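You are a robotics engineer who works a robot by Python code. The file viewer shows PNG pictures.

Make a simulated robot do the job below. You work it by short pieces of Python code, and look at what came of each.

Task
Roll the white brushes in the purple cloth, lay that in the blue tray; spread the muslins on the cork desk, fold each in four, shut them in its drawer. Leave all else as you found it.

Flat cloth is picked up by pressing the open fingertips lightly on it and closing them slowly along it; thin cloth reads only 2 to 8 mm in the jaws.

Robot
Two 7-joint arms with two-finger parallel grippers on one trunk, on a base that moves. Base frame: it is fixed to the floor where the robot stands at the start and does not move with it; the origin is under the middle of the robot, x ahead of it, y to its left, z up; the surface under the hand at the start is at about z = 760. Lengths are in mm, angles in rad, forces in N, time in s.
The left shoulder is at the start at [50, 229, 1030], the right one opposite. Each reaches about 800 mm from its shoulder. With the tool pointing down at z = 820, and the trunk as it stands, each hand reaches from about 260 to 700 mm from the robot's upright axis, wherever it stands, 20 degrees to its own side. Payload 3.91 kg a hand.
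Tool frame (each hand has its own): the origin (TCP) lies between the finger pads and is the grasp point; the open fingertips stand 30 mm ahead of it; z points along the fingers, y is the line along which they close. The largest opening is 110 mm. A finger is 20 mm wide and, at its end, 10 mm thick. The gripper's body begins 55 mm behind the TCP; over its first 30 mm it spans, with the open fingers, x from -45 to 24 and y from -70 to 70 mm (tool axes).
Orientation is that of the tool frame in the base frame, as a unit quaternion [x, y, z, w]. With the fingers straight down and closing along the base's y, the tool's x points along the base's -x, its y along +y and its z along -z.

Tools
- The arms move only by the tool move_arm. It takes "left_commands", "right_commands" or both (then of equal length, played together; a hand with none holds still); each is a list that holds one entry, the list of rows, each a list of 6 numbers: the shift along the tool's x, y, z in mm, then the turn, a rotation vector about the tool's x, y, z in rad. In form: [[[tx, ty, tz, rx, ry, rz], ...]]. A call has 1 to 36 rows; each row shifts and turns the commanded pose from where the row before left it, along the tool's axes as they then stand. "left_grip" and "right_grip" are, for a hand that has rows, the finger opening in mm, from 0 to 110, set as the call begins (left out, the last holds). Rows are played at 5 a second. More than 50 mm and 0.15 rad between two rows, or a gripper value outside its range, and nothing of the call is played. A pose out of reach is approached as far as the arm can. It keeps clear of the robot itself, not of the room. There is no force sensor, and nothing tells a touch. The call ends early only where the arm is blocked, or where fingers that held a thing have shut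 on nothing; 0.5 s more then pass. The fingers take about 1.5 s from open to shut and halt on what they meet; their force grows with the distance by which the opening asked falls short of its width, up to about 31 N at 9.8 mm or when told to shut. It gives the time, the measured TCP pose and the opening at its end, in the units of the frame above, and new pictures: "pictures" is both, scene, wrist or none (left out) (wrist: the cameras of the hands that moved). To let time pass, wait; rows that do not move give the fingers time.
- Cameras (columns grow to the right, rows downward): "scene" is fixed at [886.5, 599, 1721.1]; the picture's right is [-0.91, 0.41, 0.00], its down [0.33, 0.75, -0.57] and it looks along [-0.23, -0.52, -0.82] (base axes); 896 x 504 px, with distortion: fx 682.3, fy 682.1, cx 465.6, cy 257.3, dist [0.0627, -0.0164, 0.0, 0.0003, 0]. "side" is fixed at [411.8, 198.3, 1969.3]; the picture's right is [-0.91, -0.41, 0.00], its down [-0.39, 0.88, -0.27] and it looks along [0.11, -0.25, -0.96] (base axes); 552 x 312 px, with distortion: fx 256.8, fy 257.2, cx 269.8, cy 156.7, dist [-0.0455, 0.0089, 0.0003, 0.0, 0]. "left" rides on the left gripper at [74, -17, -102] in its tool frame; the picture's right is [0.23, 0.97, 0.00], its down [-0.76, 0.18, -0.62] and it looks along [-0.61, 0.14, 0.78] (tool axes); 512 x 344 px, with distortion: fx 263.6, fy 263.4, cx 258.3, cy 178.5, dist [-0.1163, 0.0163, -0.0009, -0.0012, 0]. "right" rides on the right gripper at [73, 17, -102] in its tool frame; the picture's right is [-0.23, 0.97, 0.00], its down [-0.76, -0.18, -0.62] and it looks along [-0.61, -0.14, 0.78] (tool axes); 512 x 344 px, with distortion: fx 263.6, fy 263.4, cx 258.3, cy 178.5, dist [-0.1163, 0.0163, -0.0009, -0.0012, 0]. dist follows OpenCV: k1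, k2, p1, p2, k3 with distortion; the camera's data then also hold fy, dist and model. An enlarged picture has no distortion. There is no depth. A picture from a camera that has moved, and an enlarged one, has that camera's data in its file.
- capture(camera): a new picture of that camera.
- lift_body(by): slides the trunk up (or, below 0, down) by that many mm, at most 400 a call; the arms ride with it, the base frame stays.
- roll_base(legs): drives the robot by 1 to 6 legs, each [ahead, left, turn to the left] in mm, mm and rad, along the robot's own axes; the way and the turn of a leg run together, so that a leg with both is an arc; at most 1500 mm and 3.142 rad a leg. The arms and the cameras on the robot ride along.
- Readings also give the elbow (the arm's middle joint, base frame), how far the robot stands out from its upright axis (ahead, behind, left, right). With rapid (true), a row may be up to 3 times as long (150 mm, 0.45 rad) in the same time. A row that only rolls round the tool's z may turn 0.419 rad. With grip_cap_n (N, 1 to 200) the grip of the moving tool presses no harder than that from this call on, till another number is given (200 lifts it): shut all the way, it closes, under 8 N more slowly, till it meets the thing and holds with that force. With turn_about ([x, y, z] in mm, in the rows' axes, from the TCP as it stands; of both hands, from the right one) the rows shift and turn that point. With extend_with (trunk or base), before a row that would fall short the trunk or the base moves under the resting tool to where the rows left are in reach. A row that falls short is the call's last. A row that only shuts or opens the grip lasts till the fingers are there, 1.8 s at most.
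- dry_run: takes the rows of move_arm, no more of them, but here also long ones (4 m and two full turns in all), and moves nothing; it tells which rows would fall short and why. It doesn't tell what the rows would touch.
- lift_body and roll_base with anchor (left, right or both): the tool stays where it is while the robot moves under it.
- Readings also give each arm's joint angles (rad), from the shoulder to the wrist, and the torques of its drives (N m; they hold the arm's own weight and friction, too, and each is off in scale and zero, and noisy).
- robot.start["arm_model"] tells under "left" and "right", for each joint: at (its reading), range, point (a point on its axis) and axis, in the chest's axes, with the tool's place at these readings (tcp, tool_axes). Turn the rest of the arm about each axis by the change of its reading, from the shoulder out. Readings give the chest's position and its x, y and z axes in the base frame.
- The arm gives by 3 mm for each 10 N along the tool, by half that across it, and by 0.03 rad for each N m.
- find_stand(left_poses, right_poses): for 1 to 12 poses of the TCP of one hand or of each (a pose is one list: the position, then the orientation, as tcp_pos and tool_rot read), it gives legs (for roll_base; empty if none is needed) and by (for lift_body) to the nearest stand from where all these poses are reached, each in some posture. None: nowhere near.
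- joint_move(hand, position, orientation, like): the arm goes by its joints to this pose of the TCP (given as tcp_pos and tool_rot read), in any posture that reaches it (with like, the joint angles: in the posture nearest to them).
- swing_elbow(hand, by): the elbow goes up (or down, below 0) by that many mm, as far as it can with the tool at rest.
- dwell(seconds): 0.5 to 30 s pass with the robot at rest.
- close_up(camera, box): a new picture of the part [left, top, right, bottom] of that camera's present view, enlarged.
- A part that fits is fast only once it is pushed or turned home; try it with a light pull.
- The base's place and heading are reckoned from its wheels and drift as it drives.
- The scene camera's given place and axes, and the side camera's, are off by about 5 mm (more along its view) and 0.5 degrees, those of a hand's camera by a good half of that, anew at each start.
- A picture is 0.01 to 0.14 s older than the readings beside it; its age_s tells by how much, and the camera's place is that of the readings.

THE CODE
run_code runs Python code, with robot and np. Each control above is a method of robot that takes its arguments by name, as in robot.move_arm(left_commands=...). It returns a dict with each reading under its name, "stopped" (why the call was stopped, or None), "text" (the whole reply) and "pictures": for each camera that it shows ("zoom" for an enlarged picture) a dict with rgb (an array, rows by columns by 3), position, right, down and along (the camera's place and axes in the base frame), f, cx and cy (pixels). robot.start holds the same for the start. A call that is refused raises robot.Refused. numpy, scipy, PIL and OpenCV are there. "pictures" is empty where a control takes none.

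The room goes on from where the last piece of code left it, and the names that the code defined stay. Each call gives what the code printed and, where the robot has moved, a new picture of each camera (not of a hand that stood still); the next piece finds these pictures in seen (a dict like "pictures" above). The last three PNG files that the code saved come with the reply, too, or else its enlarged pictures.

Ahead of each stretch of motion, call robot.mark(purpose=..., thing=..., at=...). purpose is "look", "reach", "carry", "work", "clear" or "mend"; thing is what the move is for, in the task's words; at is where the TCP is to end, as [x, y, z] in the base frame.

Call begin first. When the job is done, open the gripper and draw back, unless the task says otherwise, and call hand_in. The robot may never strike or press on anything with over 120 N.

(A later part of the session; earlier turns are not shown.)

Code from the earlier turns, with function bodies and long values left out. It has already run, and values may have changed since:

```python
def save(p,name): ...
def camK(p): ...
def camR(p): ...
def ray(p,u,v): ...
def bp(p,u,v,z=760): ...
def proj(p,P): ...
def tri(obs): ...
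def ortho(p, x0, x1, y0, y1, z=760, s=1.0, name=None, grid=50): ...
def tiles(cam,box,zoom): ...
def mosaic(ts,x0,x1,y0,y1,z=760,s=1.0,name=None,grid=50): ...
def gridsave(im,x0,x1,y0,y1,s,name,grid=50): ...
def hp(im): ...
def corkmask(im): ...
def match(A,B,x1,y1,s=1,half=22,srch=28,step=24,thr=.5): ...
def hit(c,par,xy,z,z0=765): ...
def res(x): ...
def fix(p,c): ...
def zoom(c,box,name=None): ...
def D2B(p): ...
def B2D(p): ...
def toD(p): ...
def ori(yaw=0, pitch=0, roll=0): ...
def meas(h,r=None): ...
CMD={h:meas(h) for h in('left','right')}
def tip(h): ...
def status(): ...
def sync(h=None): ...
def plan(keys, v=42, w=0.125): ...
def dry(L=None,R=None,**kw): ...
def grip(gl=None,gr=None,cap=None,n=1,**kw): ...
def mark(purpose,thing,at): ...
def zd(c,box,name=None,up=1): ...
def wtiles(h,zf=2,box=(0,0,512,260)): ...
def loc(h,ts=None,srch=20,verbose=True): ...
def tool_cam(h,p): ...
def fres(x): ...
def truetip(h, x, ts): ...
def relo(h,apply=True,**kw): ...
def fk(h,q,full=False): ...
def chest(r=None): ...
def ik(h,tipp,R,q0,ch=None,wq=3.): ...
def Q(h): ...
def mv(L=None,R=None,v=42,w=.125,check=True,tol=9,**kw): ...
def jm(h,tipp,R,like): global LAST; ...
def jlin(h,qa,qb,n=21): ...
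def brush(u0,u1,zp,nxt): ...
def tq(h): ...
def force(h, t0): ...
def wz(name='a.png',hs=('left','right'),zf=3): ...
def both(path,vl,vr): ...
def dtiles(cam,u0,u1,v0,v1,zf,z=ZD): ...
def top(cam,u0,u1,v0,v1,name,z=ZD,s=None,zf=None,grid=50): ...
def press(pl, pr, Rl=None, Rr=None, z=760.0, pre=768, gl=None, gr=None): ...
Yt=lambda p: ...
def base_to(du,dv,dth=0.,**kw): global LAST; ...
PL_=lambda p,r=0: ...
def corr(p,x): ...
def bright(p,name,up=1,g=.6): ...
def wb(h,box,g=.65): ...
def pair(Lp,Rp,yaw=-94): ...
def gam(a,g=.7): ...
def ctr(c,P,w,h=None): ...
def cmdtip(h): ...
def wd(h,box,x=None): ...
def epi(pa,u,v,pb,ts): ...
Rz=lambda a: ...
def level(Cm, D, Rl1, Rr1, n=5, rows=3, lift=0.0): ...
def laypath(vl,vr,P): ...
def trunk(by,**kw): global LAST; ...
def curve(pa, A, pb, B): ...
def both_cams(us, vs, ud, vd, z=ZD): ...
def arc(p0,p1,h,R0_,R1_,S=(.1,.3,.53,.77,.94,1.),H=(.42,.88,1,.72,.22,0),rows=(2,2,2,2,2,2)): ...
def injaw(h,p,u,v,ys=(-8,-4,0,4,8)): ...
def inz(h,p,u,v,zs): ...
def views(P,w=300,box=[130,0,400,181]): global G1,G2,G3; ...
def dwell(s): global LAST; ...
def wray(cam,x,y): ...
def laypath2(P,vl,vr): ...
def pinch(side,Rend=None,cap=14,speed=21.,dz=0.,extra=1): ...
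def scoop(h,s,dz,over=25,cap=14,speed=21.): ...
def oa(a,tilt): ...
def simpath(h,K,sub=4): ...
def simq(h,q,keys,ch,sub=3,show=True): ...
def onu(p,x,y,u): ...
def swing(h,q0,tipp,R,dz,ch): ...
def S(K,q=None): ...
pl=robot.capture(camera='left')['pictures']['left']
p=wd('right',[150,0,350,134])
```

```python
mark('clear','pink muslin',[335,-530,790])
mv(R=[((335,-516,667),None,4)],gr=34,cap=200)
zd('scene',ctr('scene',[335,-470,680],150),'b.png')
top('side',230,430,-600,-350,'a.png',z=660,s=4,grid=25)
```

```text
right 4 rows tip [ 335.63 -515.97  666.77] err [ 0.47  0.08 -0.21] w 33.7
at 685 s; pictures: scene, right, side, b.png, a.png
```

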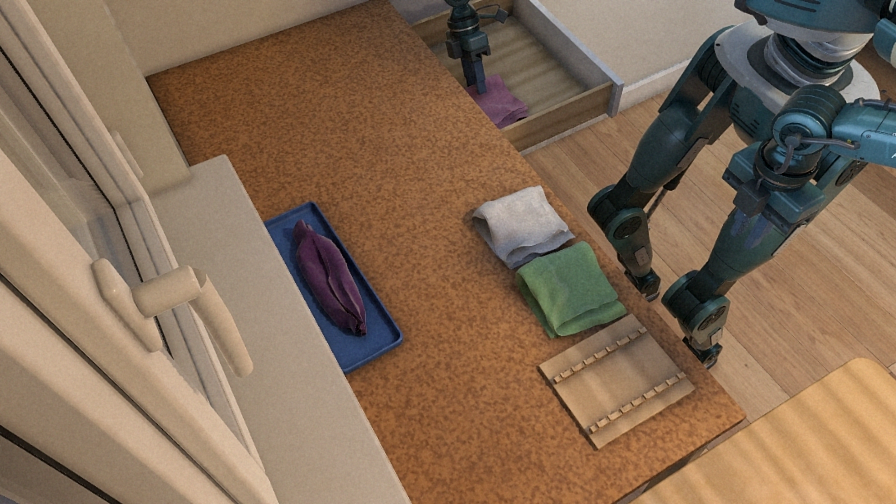

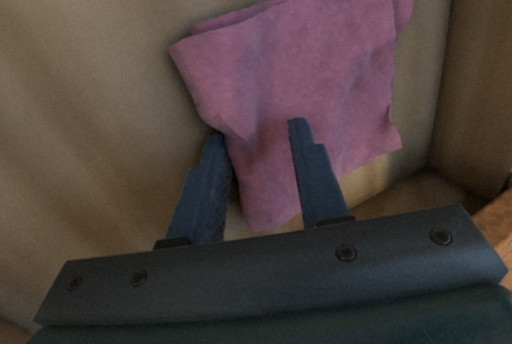

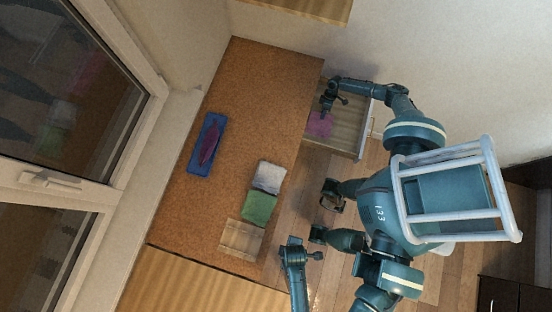

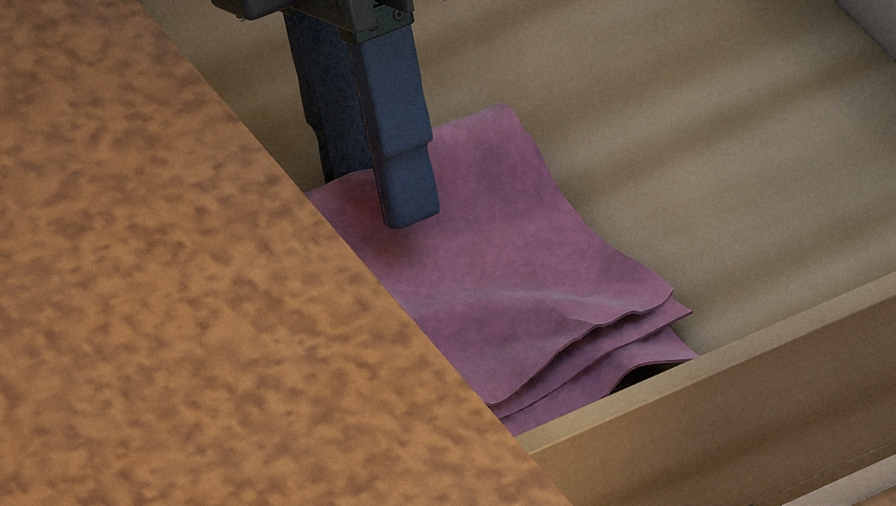

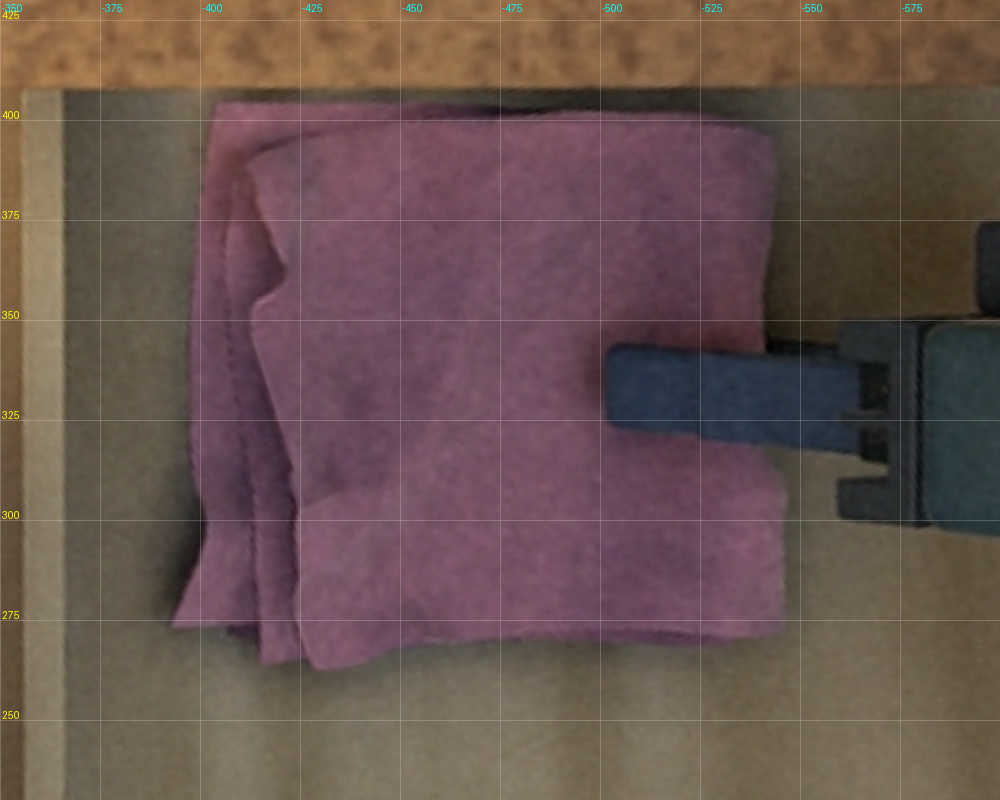

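```python
Rl=CMD['right'][1]
mark('work','pink muslin',[298,-402,661])
mv(R=[((333,-522,700),Rl,2),((298,-422,690),Rl,3),((298,-420,661),Rl,3)])
mv(R=[((300,-404,661),Rl,3),((300,-404,700),Rl,2)])
zd('scene',ctr('scene',[335,-470,680],150),'b.png')
top('side',230,430,-600,-350,'a.png',z=660,s=4,grid=25)
p=robot.capture(camera='right')['pictures']['right'];bright(p,'c.png',2,.7)
```

```text
right 9 rows tip [ 299.3  -420.4   663.95] err [ 1.16 -0.3   2.99] w 33.0
right 5 rows tip [ 300.74 -404.25  698.85] err [ 0.6  -0.16 -1.11] w 33.7
at 688 s; pictures: scene, right, side, b.png, a.png, c.png
```

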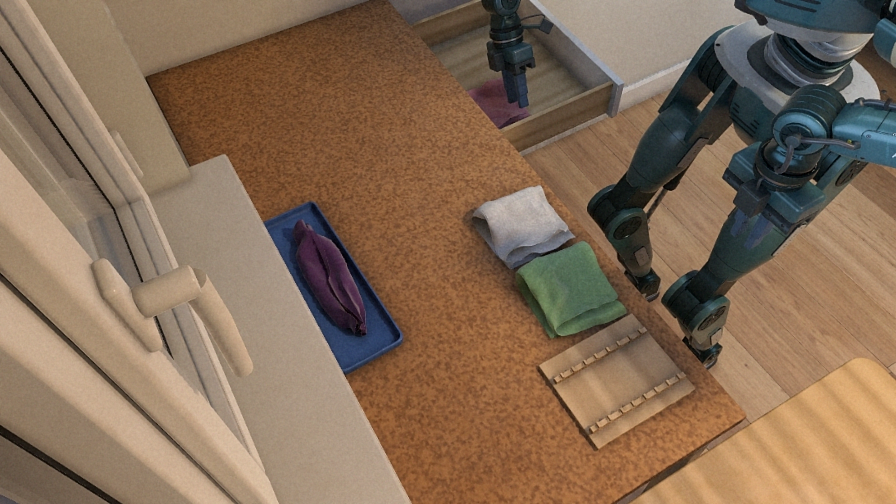

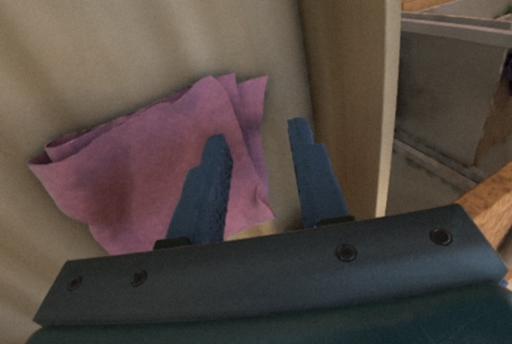

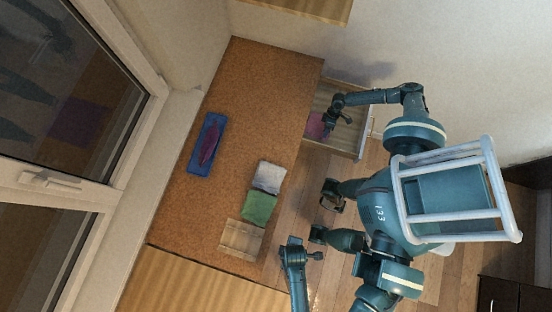

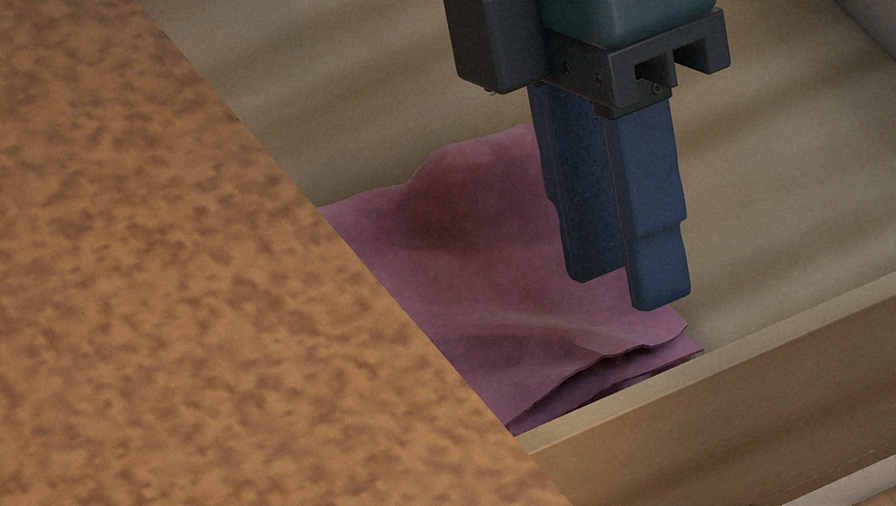

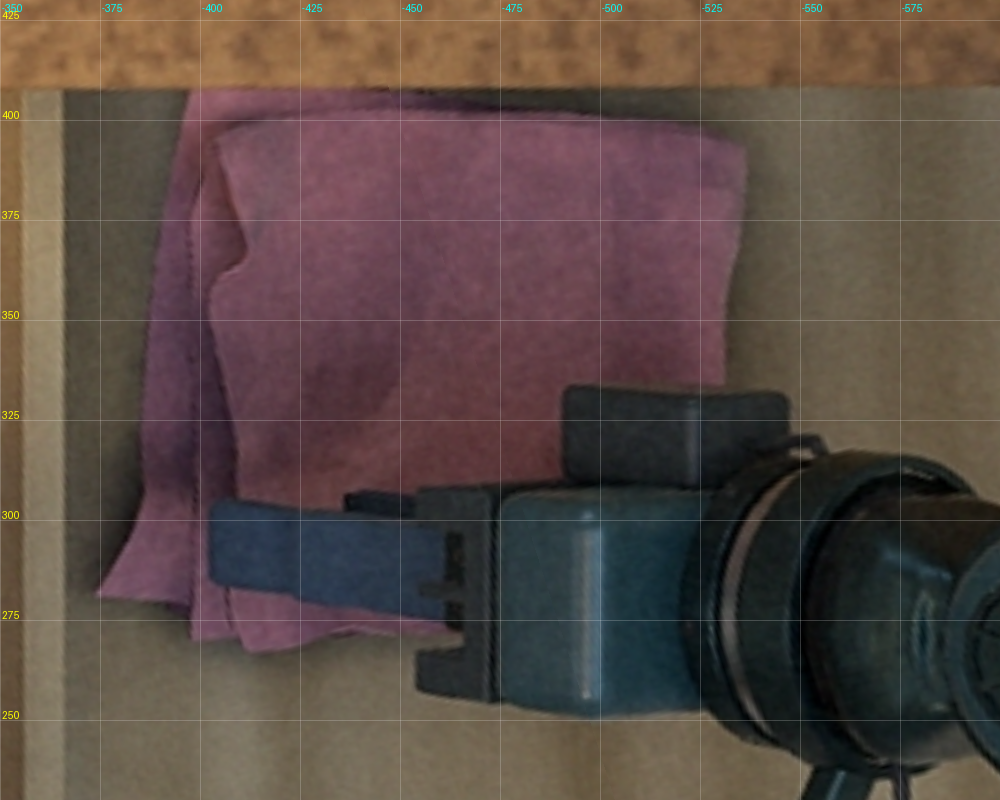

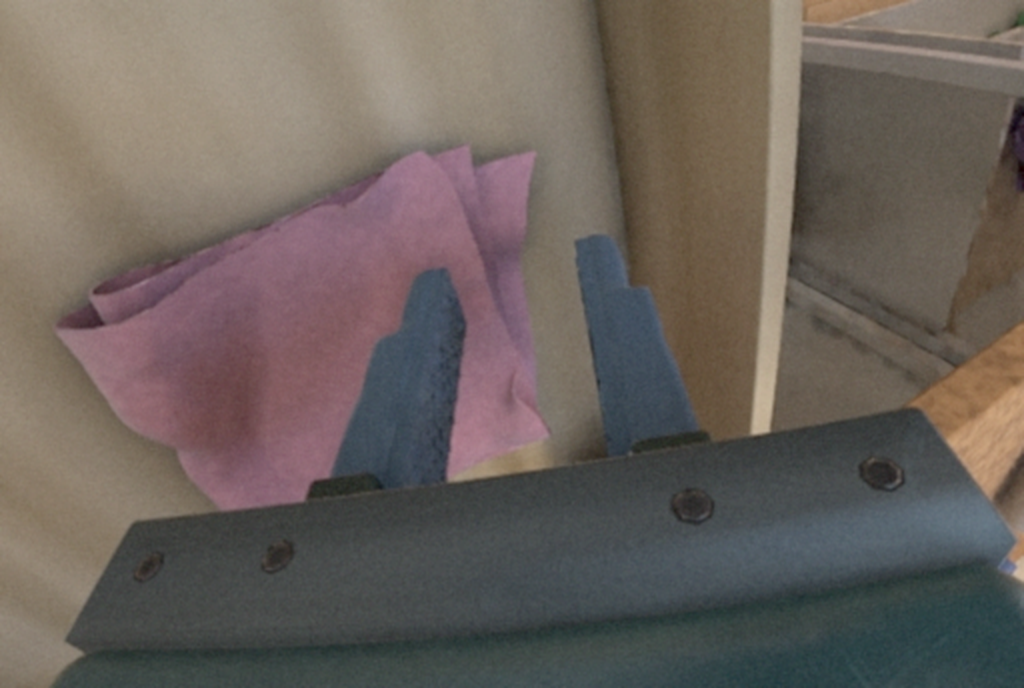

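```python
top('side',400,610,-190,170,'a.png',z=775,grid=25)
top('scene',400,610,-190,170,'b.png',z=775,grid=25)
```

```text
at 688 s; pictures: a.png, b.png
```

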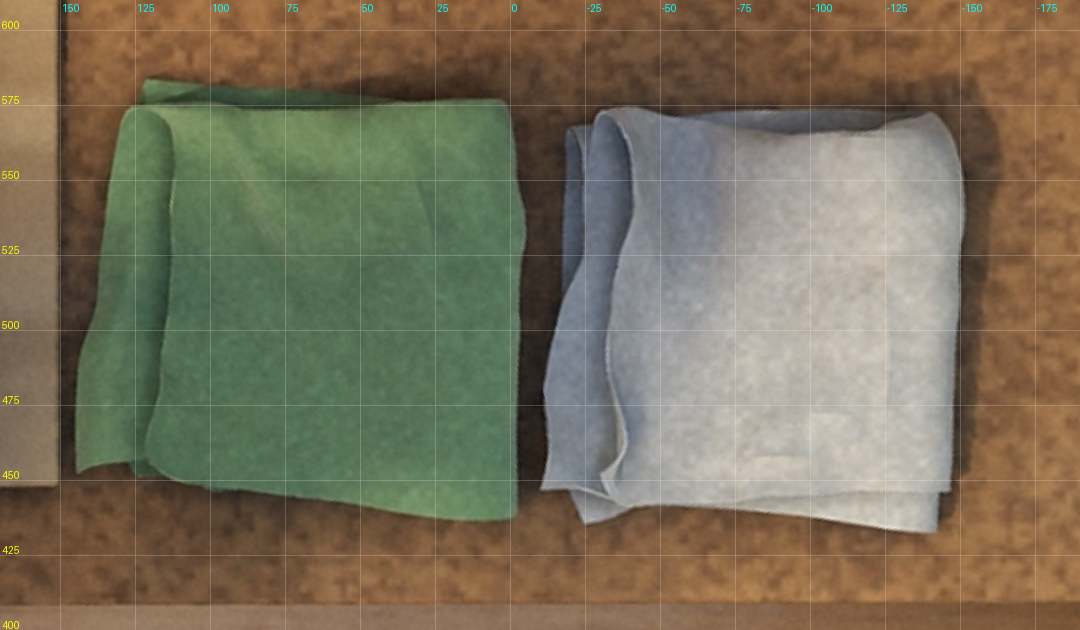

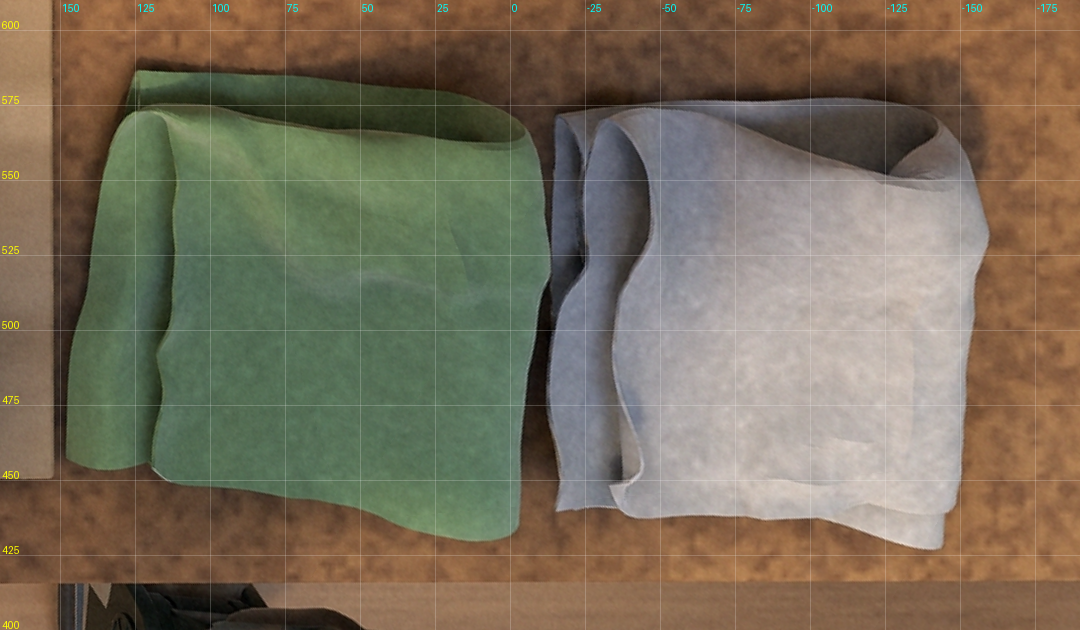

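```python
Rp=ori(-360,0,5)
mark('reach','grey muslin',[505,-144,764])
mv(R=[((310,-395,795),ori(-360,0,14)),((440,-250,825),ori(-360,0,7)),((505,-162,805),Rp)],gr=50)
status()
x,ts=relo('right',apply=False)
tc=[corr(t,x) for t in ts]
mosaic(tc,400,620,-200,20,z=778,s=4,name='a.png',grid=25)
```

```text
right 12 rows tip [ 505.69 -161.61  804.82] err [ 0.66  0.36 -0.19] w 49.8
left tip [343.56 194.26 949.19] meas-cmd [-0.11 -0.09  0.3 ] rot err mrad [0. 0. 0.] w 14.9 elb [ 219.  458. 1242.]
   q [1.97, 1.18, -2.15, 2.42, 1.51, -1.32, 1.23] tq [7.22, -2.16, 4.96, 0.28, 0.04, -0.01, -0.01]
right tip [ 505.69 -161.61  804.82] meas-cmd [ 0.66  0.36 -0.19] rot err mrad [ 0.8  -0.85 -3.37] w 49.8 elb [ 271. -370.  975.]
   q [0.67, 0.34, -0.79, 1.51, 0.75, -1.72, 0.73] tq [14.25, 1.61, 6.69, 7.24, 0.14, 0.37, -0.32]
t 691.3 stopped None chest [  31.68  -47.89 1200.1 ]
right n 278 cam shift [-2.24  5.42  1.67] rot mrad [ 2.35 -7.27 -0.06] med 0.08 tip shift [-1.27  5.73  2.19]
right true tip [ 504.82 -161.09  805.71] off [0.73 5.73 3.59] was [1.6 5.2 2.7] rot [ 2.2  -7.78  0.04]
at 691 s; pictures: scene, right, side, a.png
```

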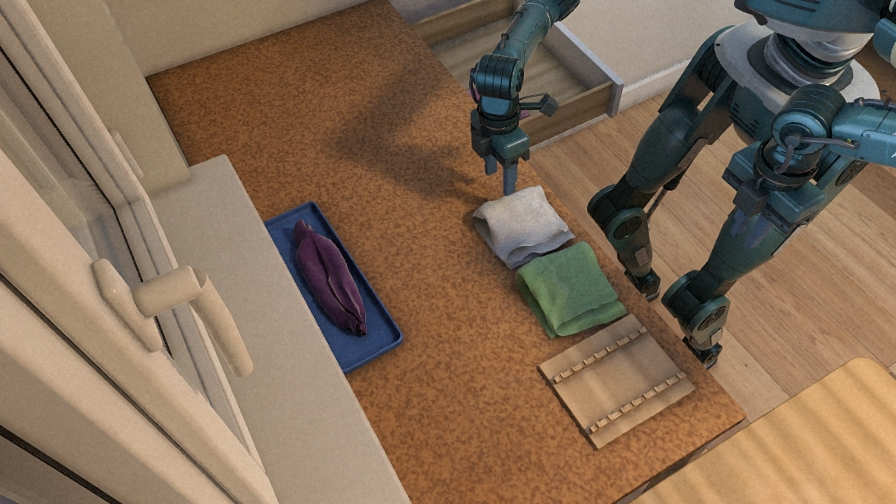

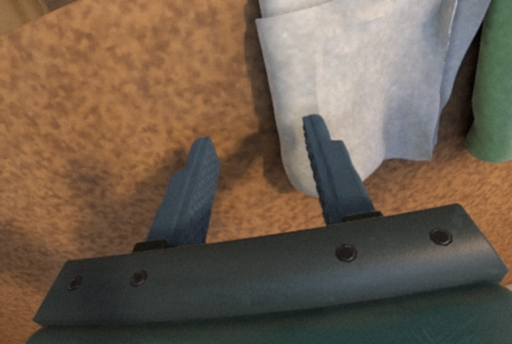

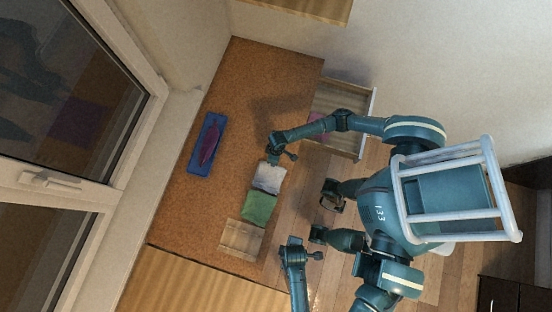

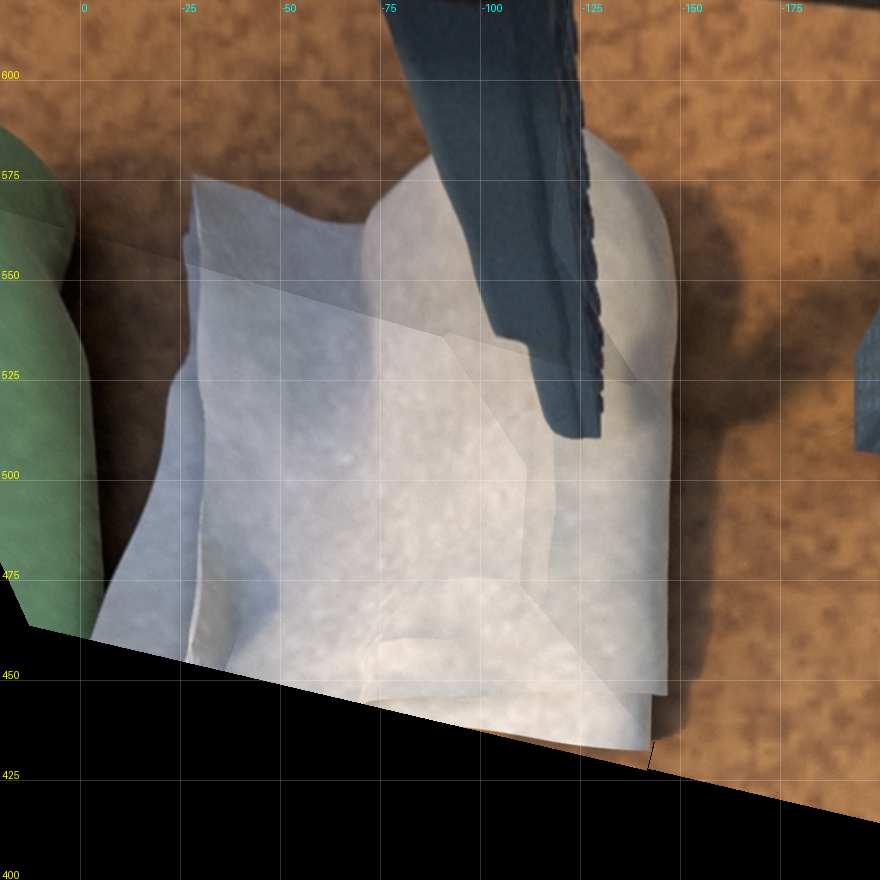

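```python
mv(R=[((505,-158,788),Rp,2),((505,-141,772),Rp,3),((505,-139,764),Rp,2)])
z=764
for i in range(3):
    if (meas('right')[0]-CMD['right'][0])[2]>1.2:break
    z-=1.5;mv(R=[((505,-139,z),Rp,1)])
p=wd('right',[106,0,466,240]);bright(p,'a.png',2,1)
zd('scene',ctr('scene',[500,-90,785],170),'b.png')
```

```text
right 7 rows tip [ 505.4  -139.03  763.62] err [ 0.31 -0.05 -0.39] w 49.8
right 1 rows tip [ 505.49 -139.2   763.51] err [ 0.4  -0.16  1.01] w 49.5
right 1 rows tip [ 505.49 -139.26  763.31] err [ 0.4  -0.16  2.31] w 49.5
at 694 s; pictures: scene, right, side, a.png, b.png
```

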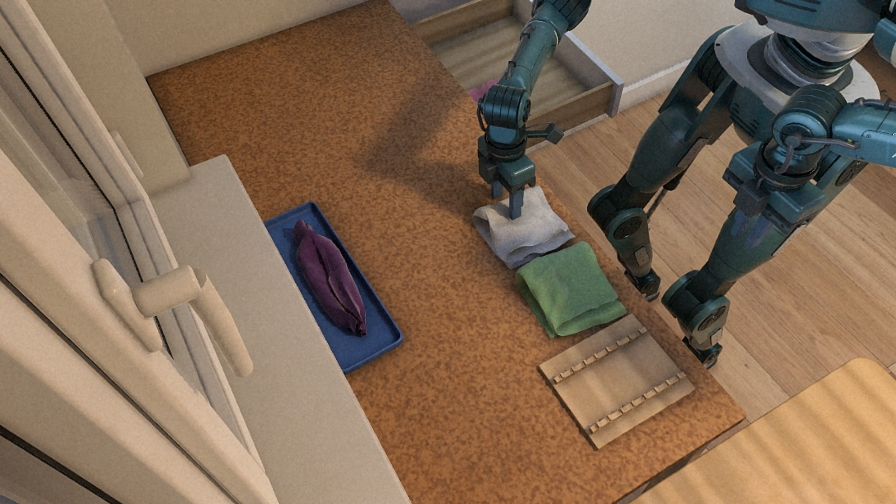

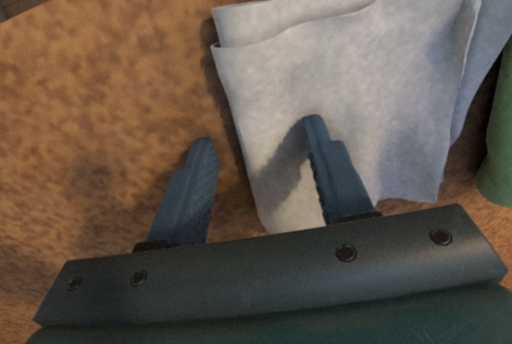

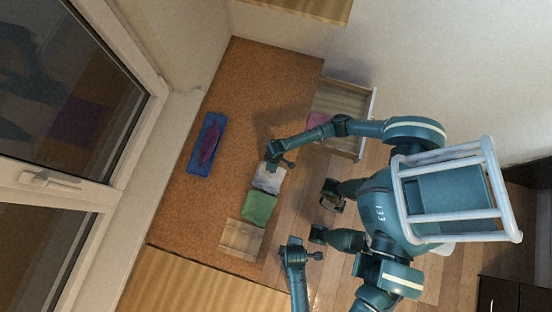

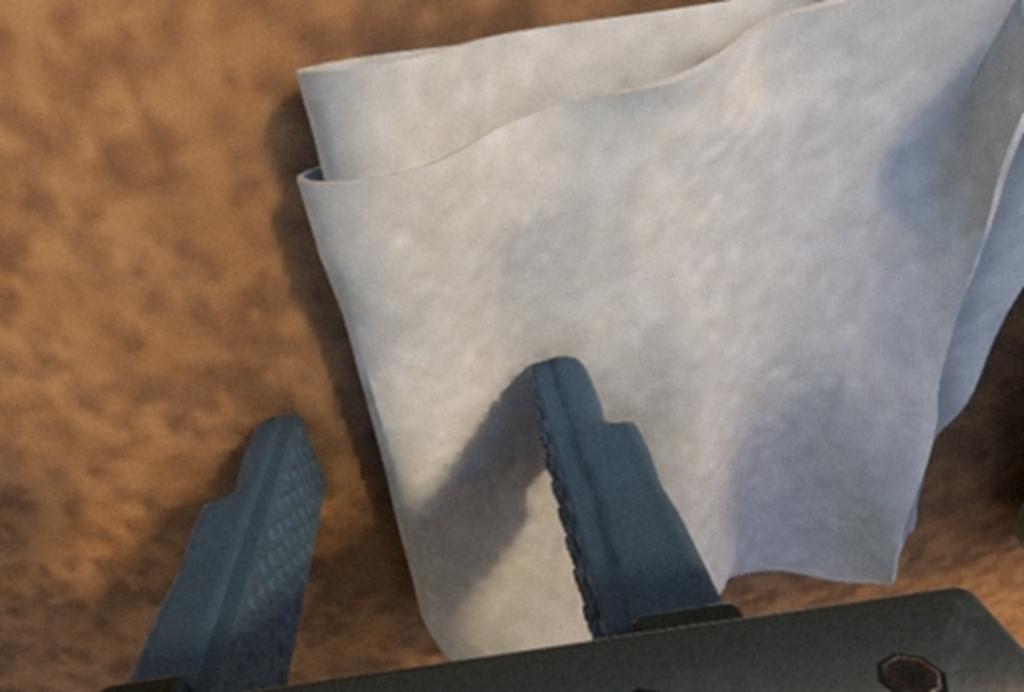

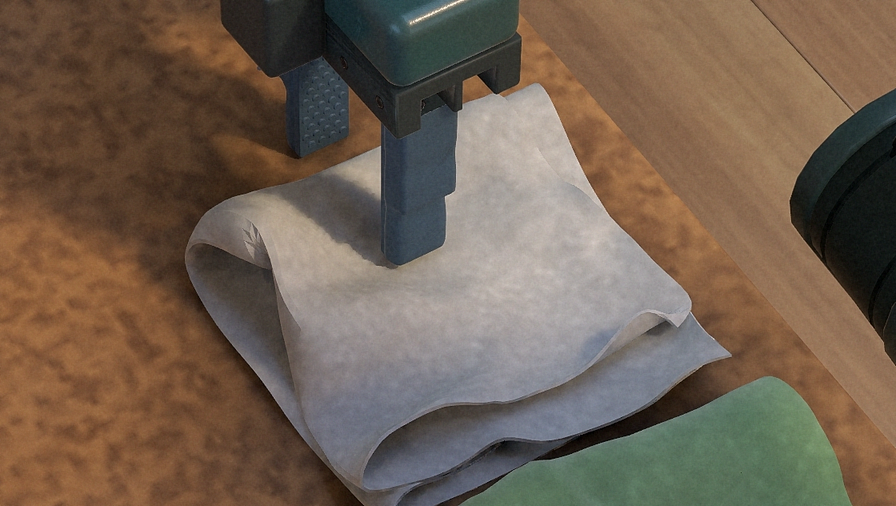

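```python
mark('work','grey muslin',[505,-116,762])
scoop('right',+1,-1.5)
p=wd('right',[106,0,466,240]);bright(p,'a.png',2,1)
zd('scene',ctr('scene',[500,-90,785],170),'b.png')
```

```text
right 13 rows tip [ 505.95 -115.9   762.91] err [ 0.74 -0.51  1.34] w 12.5
at 697 s; pictures: scene, right, side, a.png, b.png
```

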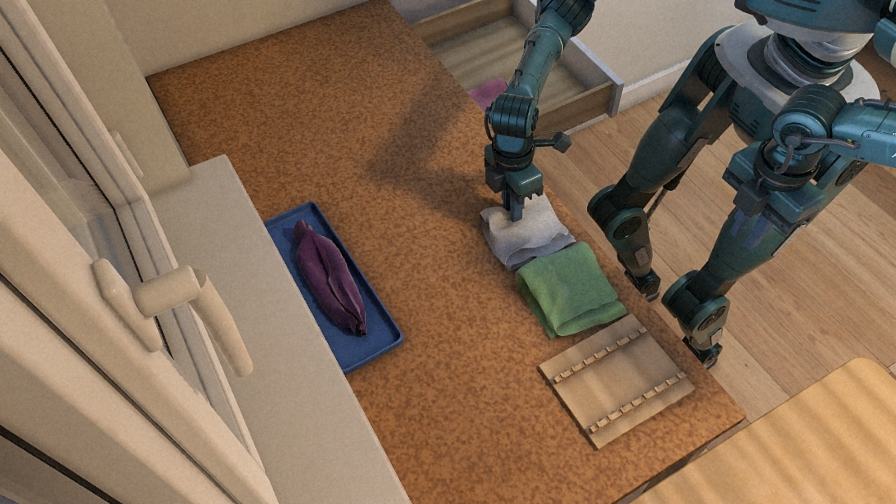

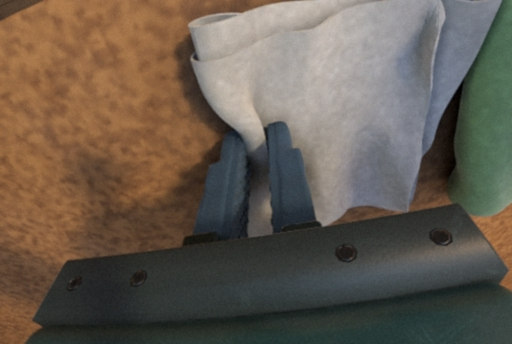

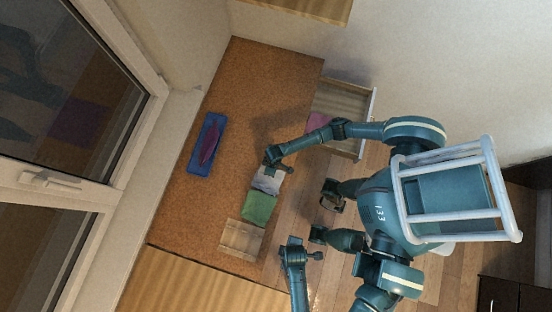

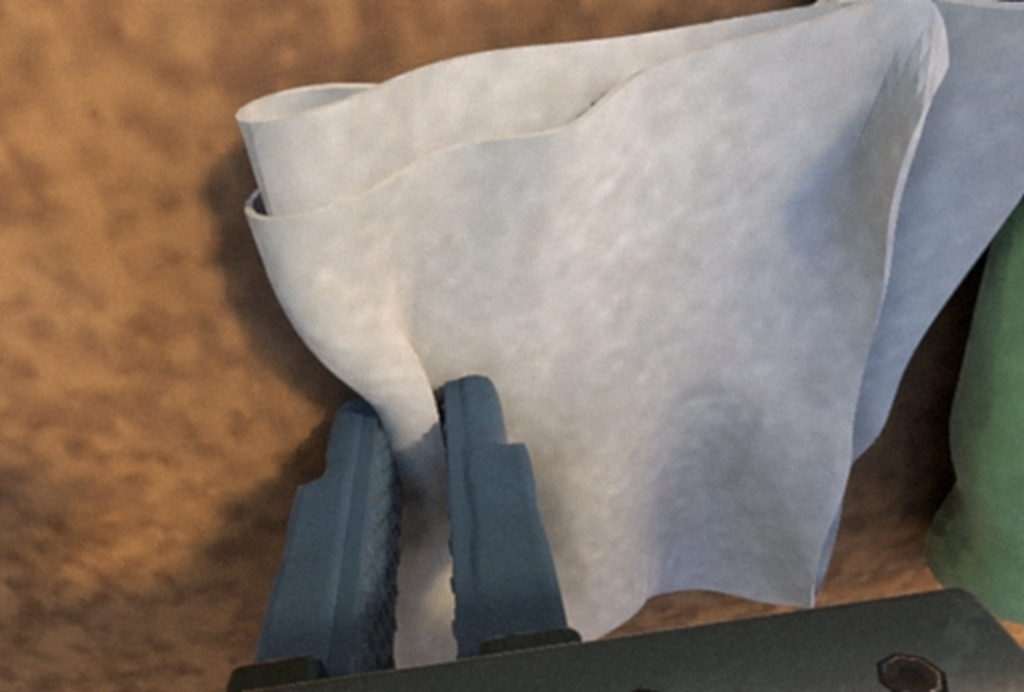

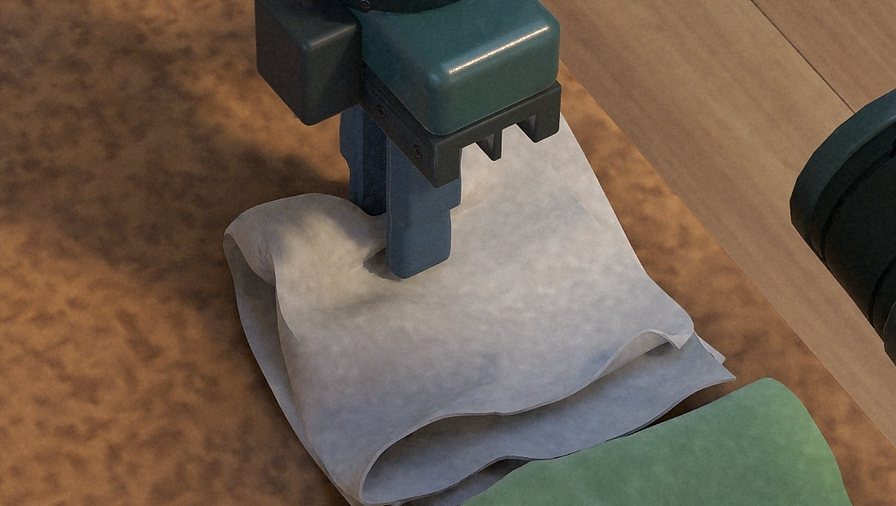

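```python
mark('carry','grey muslin',[235,-640,664])
mv(R=[((505,-116,768),Rp,3)])
mv(R=[((505,-116,805),ori(-360,2,5),3),((502,-122,898),ori(-360,8,5),5)])
status()
zd('scene',ctr('scene',[502,-120,835],220),'b.png')
p=wd('right',[106,0,406,200]);bright(p,'a.png',2,1)
```

```text
right 3 rows tip [ 506.26 -115.83  768.21] err [1.05 0.21 0.21] w 11.9
right 8 rows tip [ 502.07 -121.74  897.63] err [-0.09  0.29 -0.39] w 11.9
left tip [343.69 194.45 949.19] meas-cmd [0.01 0.1  0.3 ] rot err mrad [0. 0. 0.] w 14.9 elb [ 219.  458. 1241.]
   q [1.97, 1.18, -2.15, 2.42, 1.51, -1.32, 1.23] tq [7.08, -2.48, 4.91, 0.25, 0.04, -0.01, 0.02]
right tip [ 502.07 -121.74  897.63] meas-cmd [-0.09  0.29 -0.39] rot err mrad [-1.19 -5.77  0.76] w 11.9 elb [ 296. -363.  996.]
   q [0.78, 0.31, -0.83, 1.75, 0.76, -1.86, 0.93] tq [15.18, 0.29, 7.14, 5.5, 0.07, 0.23, -0.32]
t 700.3 stopped None chest [  31.72  -47.6  1199.9 ]
at 701 s; pictures: scene, right, side, b.png, a.png
```

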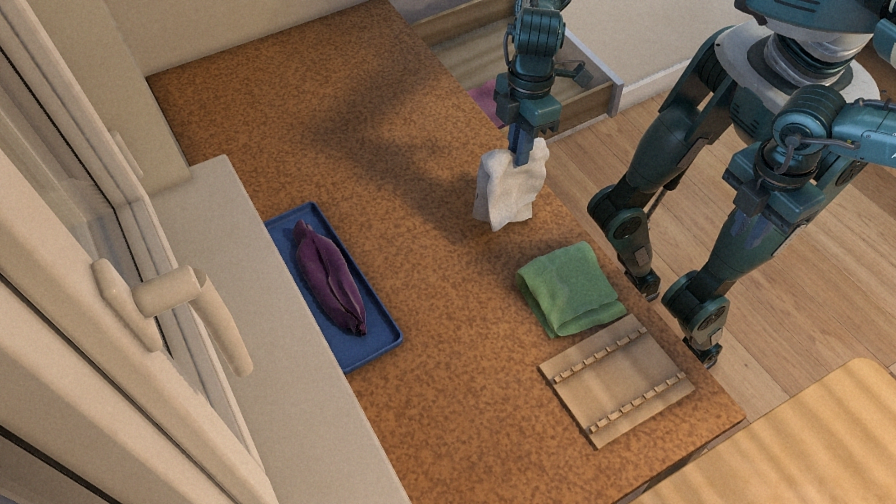

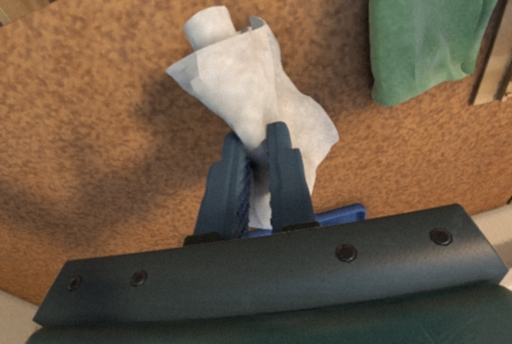

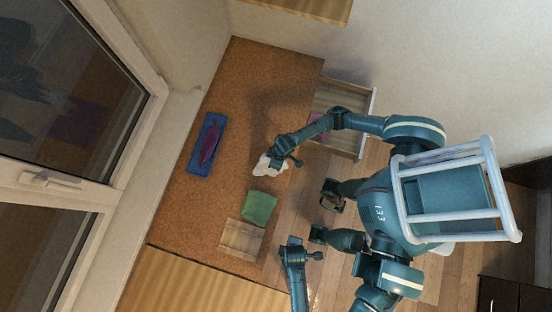

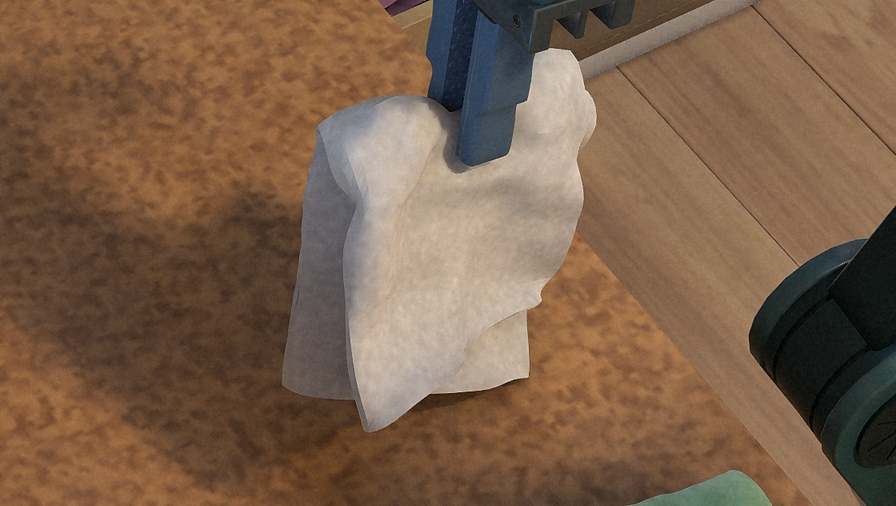

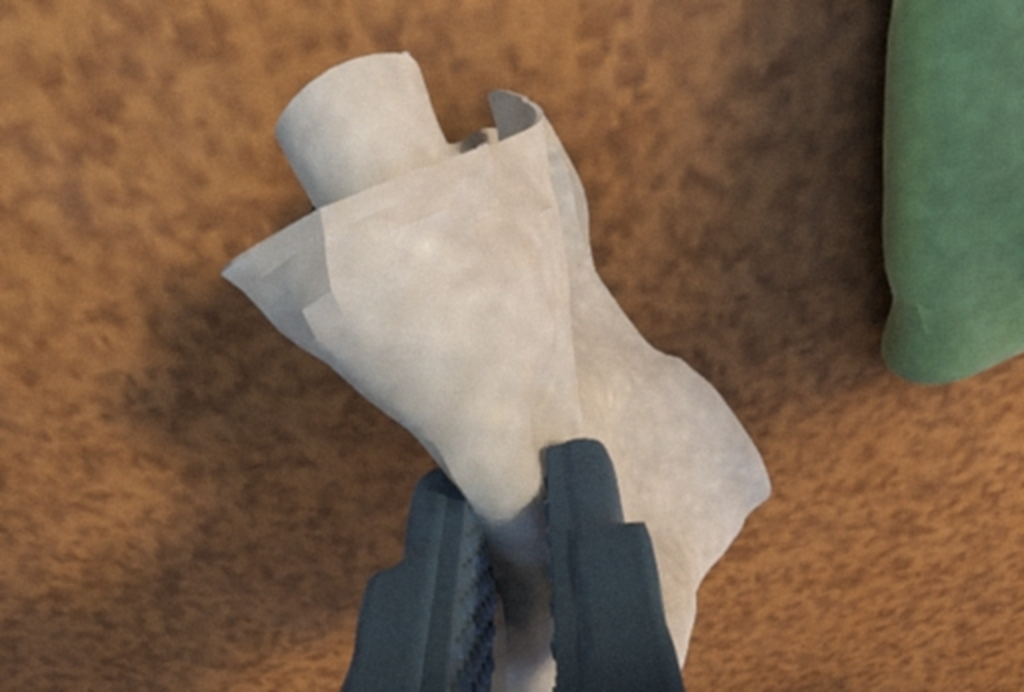

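```python
K1=[((440,-330,908),ori(-390,8,0),7),((355,-560,900),ori(-435,8,0),7),((355,-635,850),ori(-450,8,0),4),((358,-635,792),ori(-450,10,0),3)]
simpath('right',K1)
mv(R=K1)
zd('scene',ctr('scene',[340,-620,730],200),'b.png')
p=robot.capture(camera='right')['pictures']['right'];bright(p,'a.png',2,.7)
```

```text
right [ 440. -330.  908.] [ 0.43  0.8  -0.4   2.08  0.91 -1.9   1.17] 0.0 [ 183. -496. 1006.]
right [ 355. -560.  900.] [-0.25  0.88  0.56  1.9   0.99 -1.82  1.22] 0.0 [  43. -523. 1013.]
right [ 355. -635.  850.] [-0.19  0.87  0.55  1.58  0.92 -1.67  1.21] 0.0 [  53. -521. 1009.]
right [ 358. -635.  792.] [-0.19  0.8   0.49  1.49  0.86 -1.51  1.15] 0.0 [  50. -505.  990.]
right 21 rows tip [ 359.07 -635.22  791.31] err [ 0.78 -0.16 -0.74] w 10.2
at 707 s; pictures: scene, right, side, b.png, a.png
```

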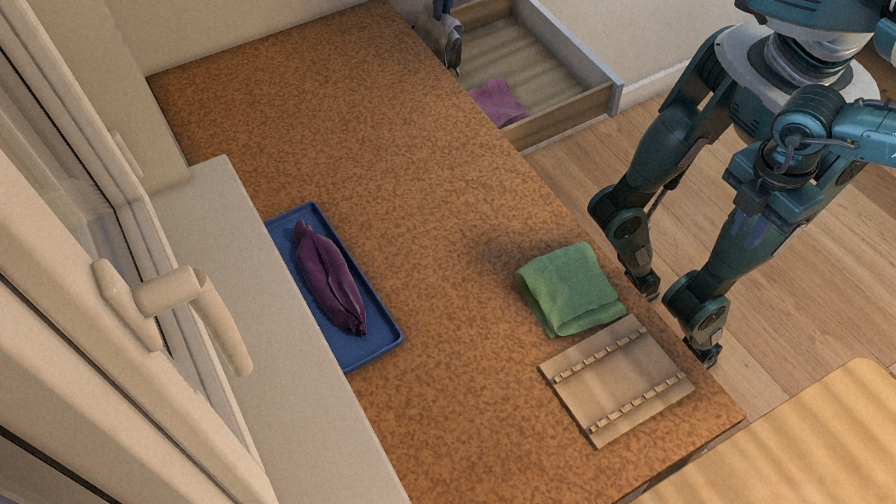

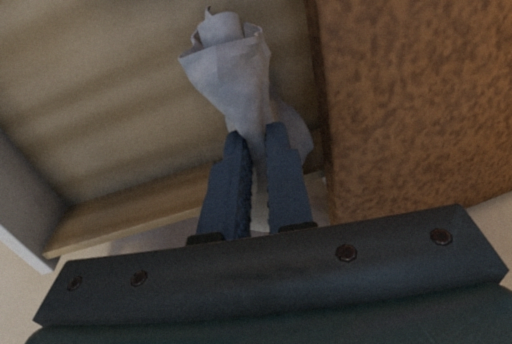

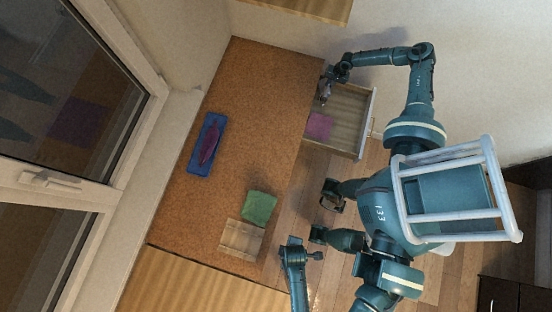

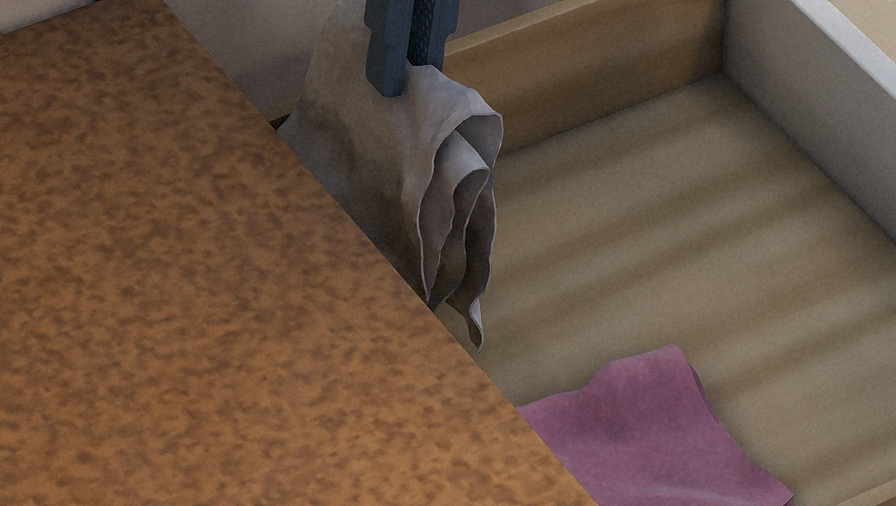

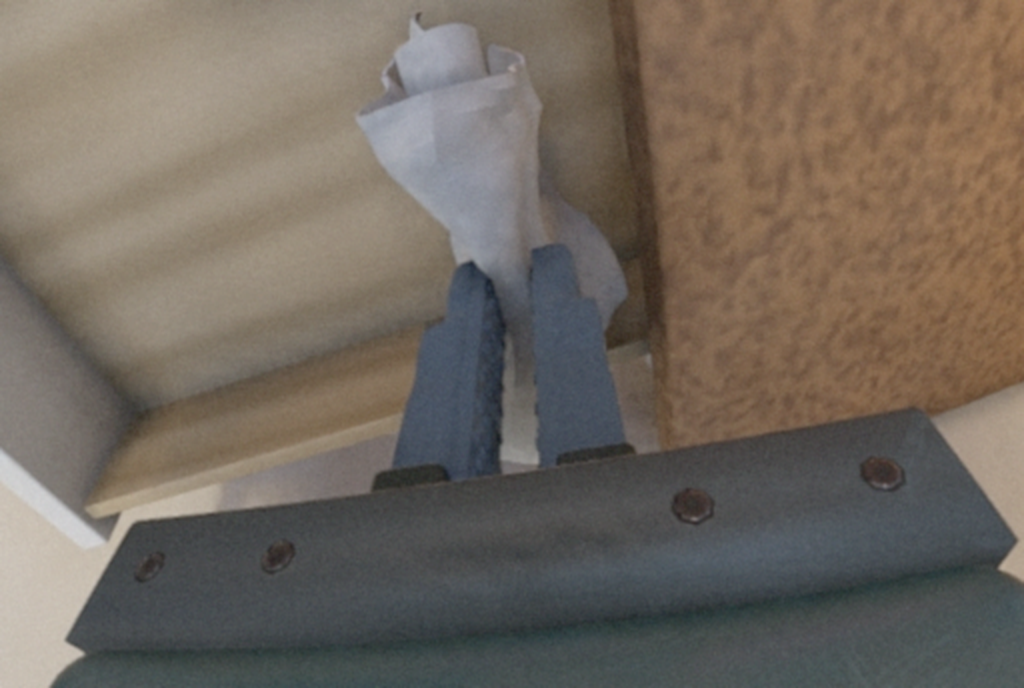

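```python
mv(R=[((356,-635,776),ori(-450,11,0),2),((310,-635,754),ori(-450,13,0),3),((222,-635,667),ori(-450,15,0),6)])
zd('scene',ctr('scene',[280,-620,680],170),'b.png')
top('side',150,430,-760,-480,'a.png',z=660,grid=25)
p=robot.capture(camera='right')['pictures']['right'];bright(p,'c.png',2,.7)
```

```text
right 11 rows tip [ 223.21 -635.86  665.13] err [ 1.18 -0.73 -1.88] w 10.2
at 709 s; pictures: scene, right, side, b.png, a.png, c.png
```

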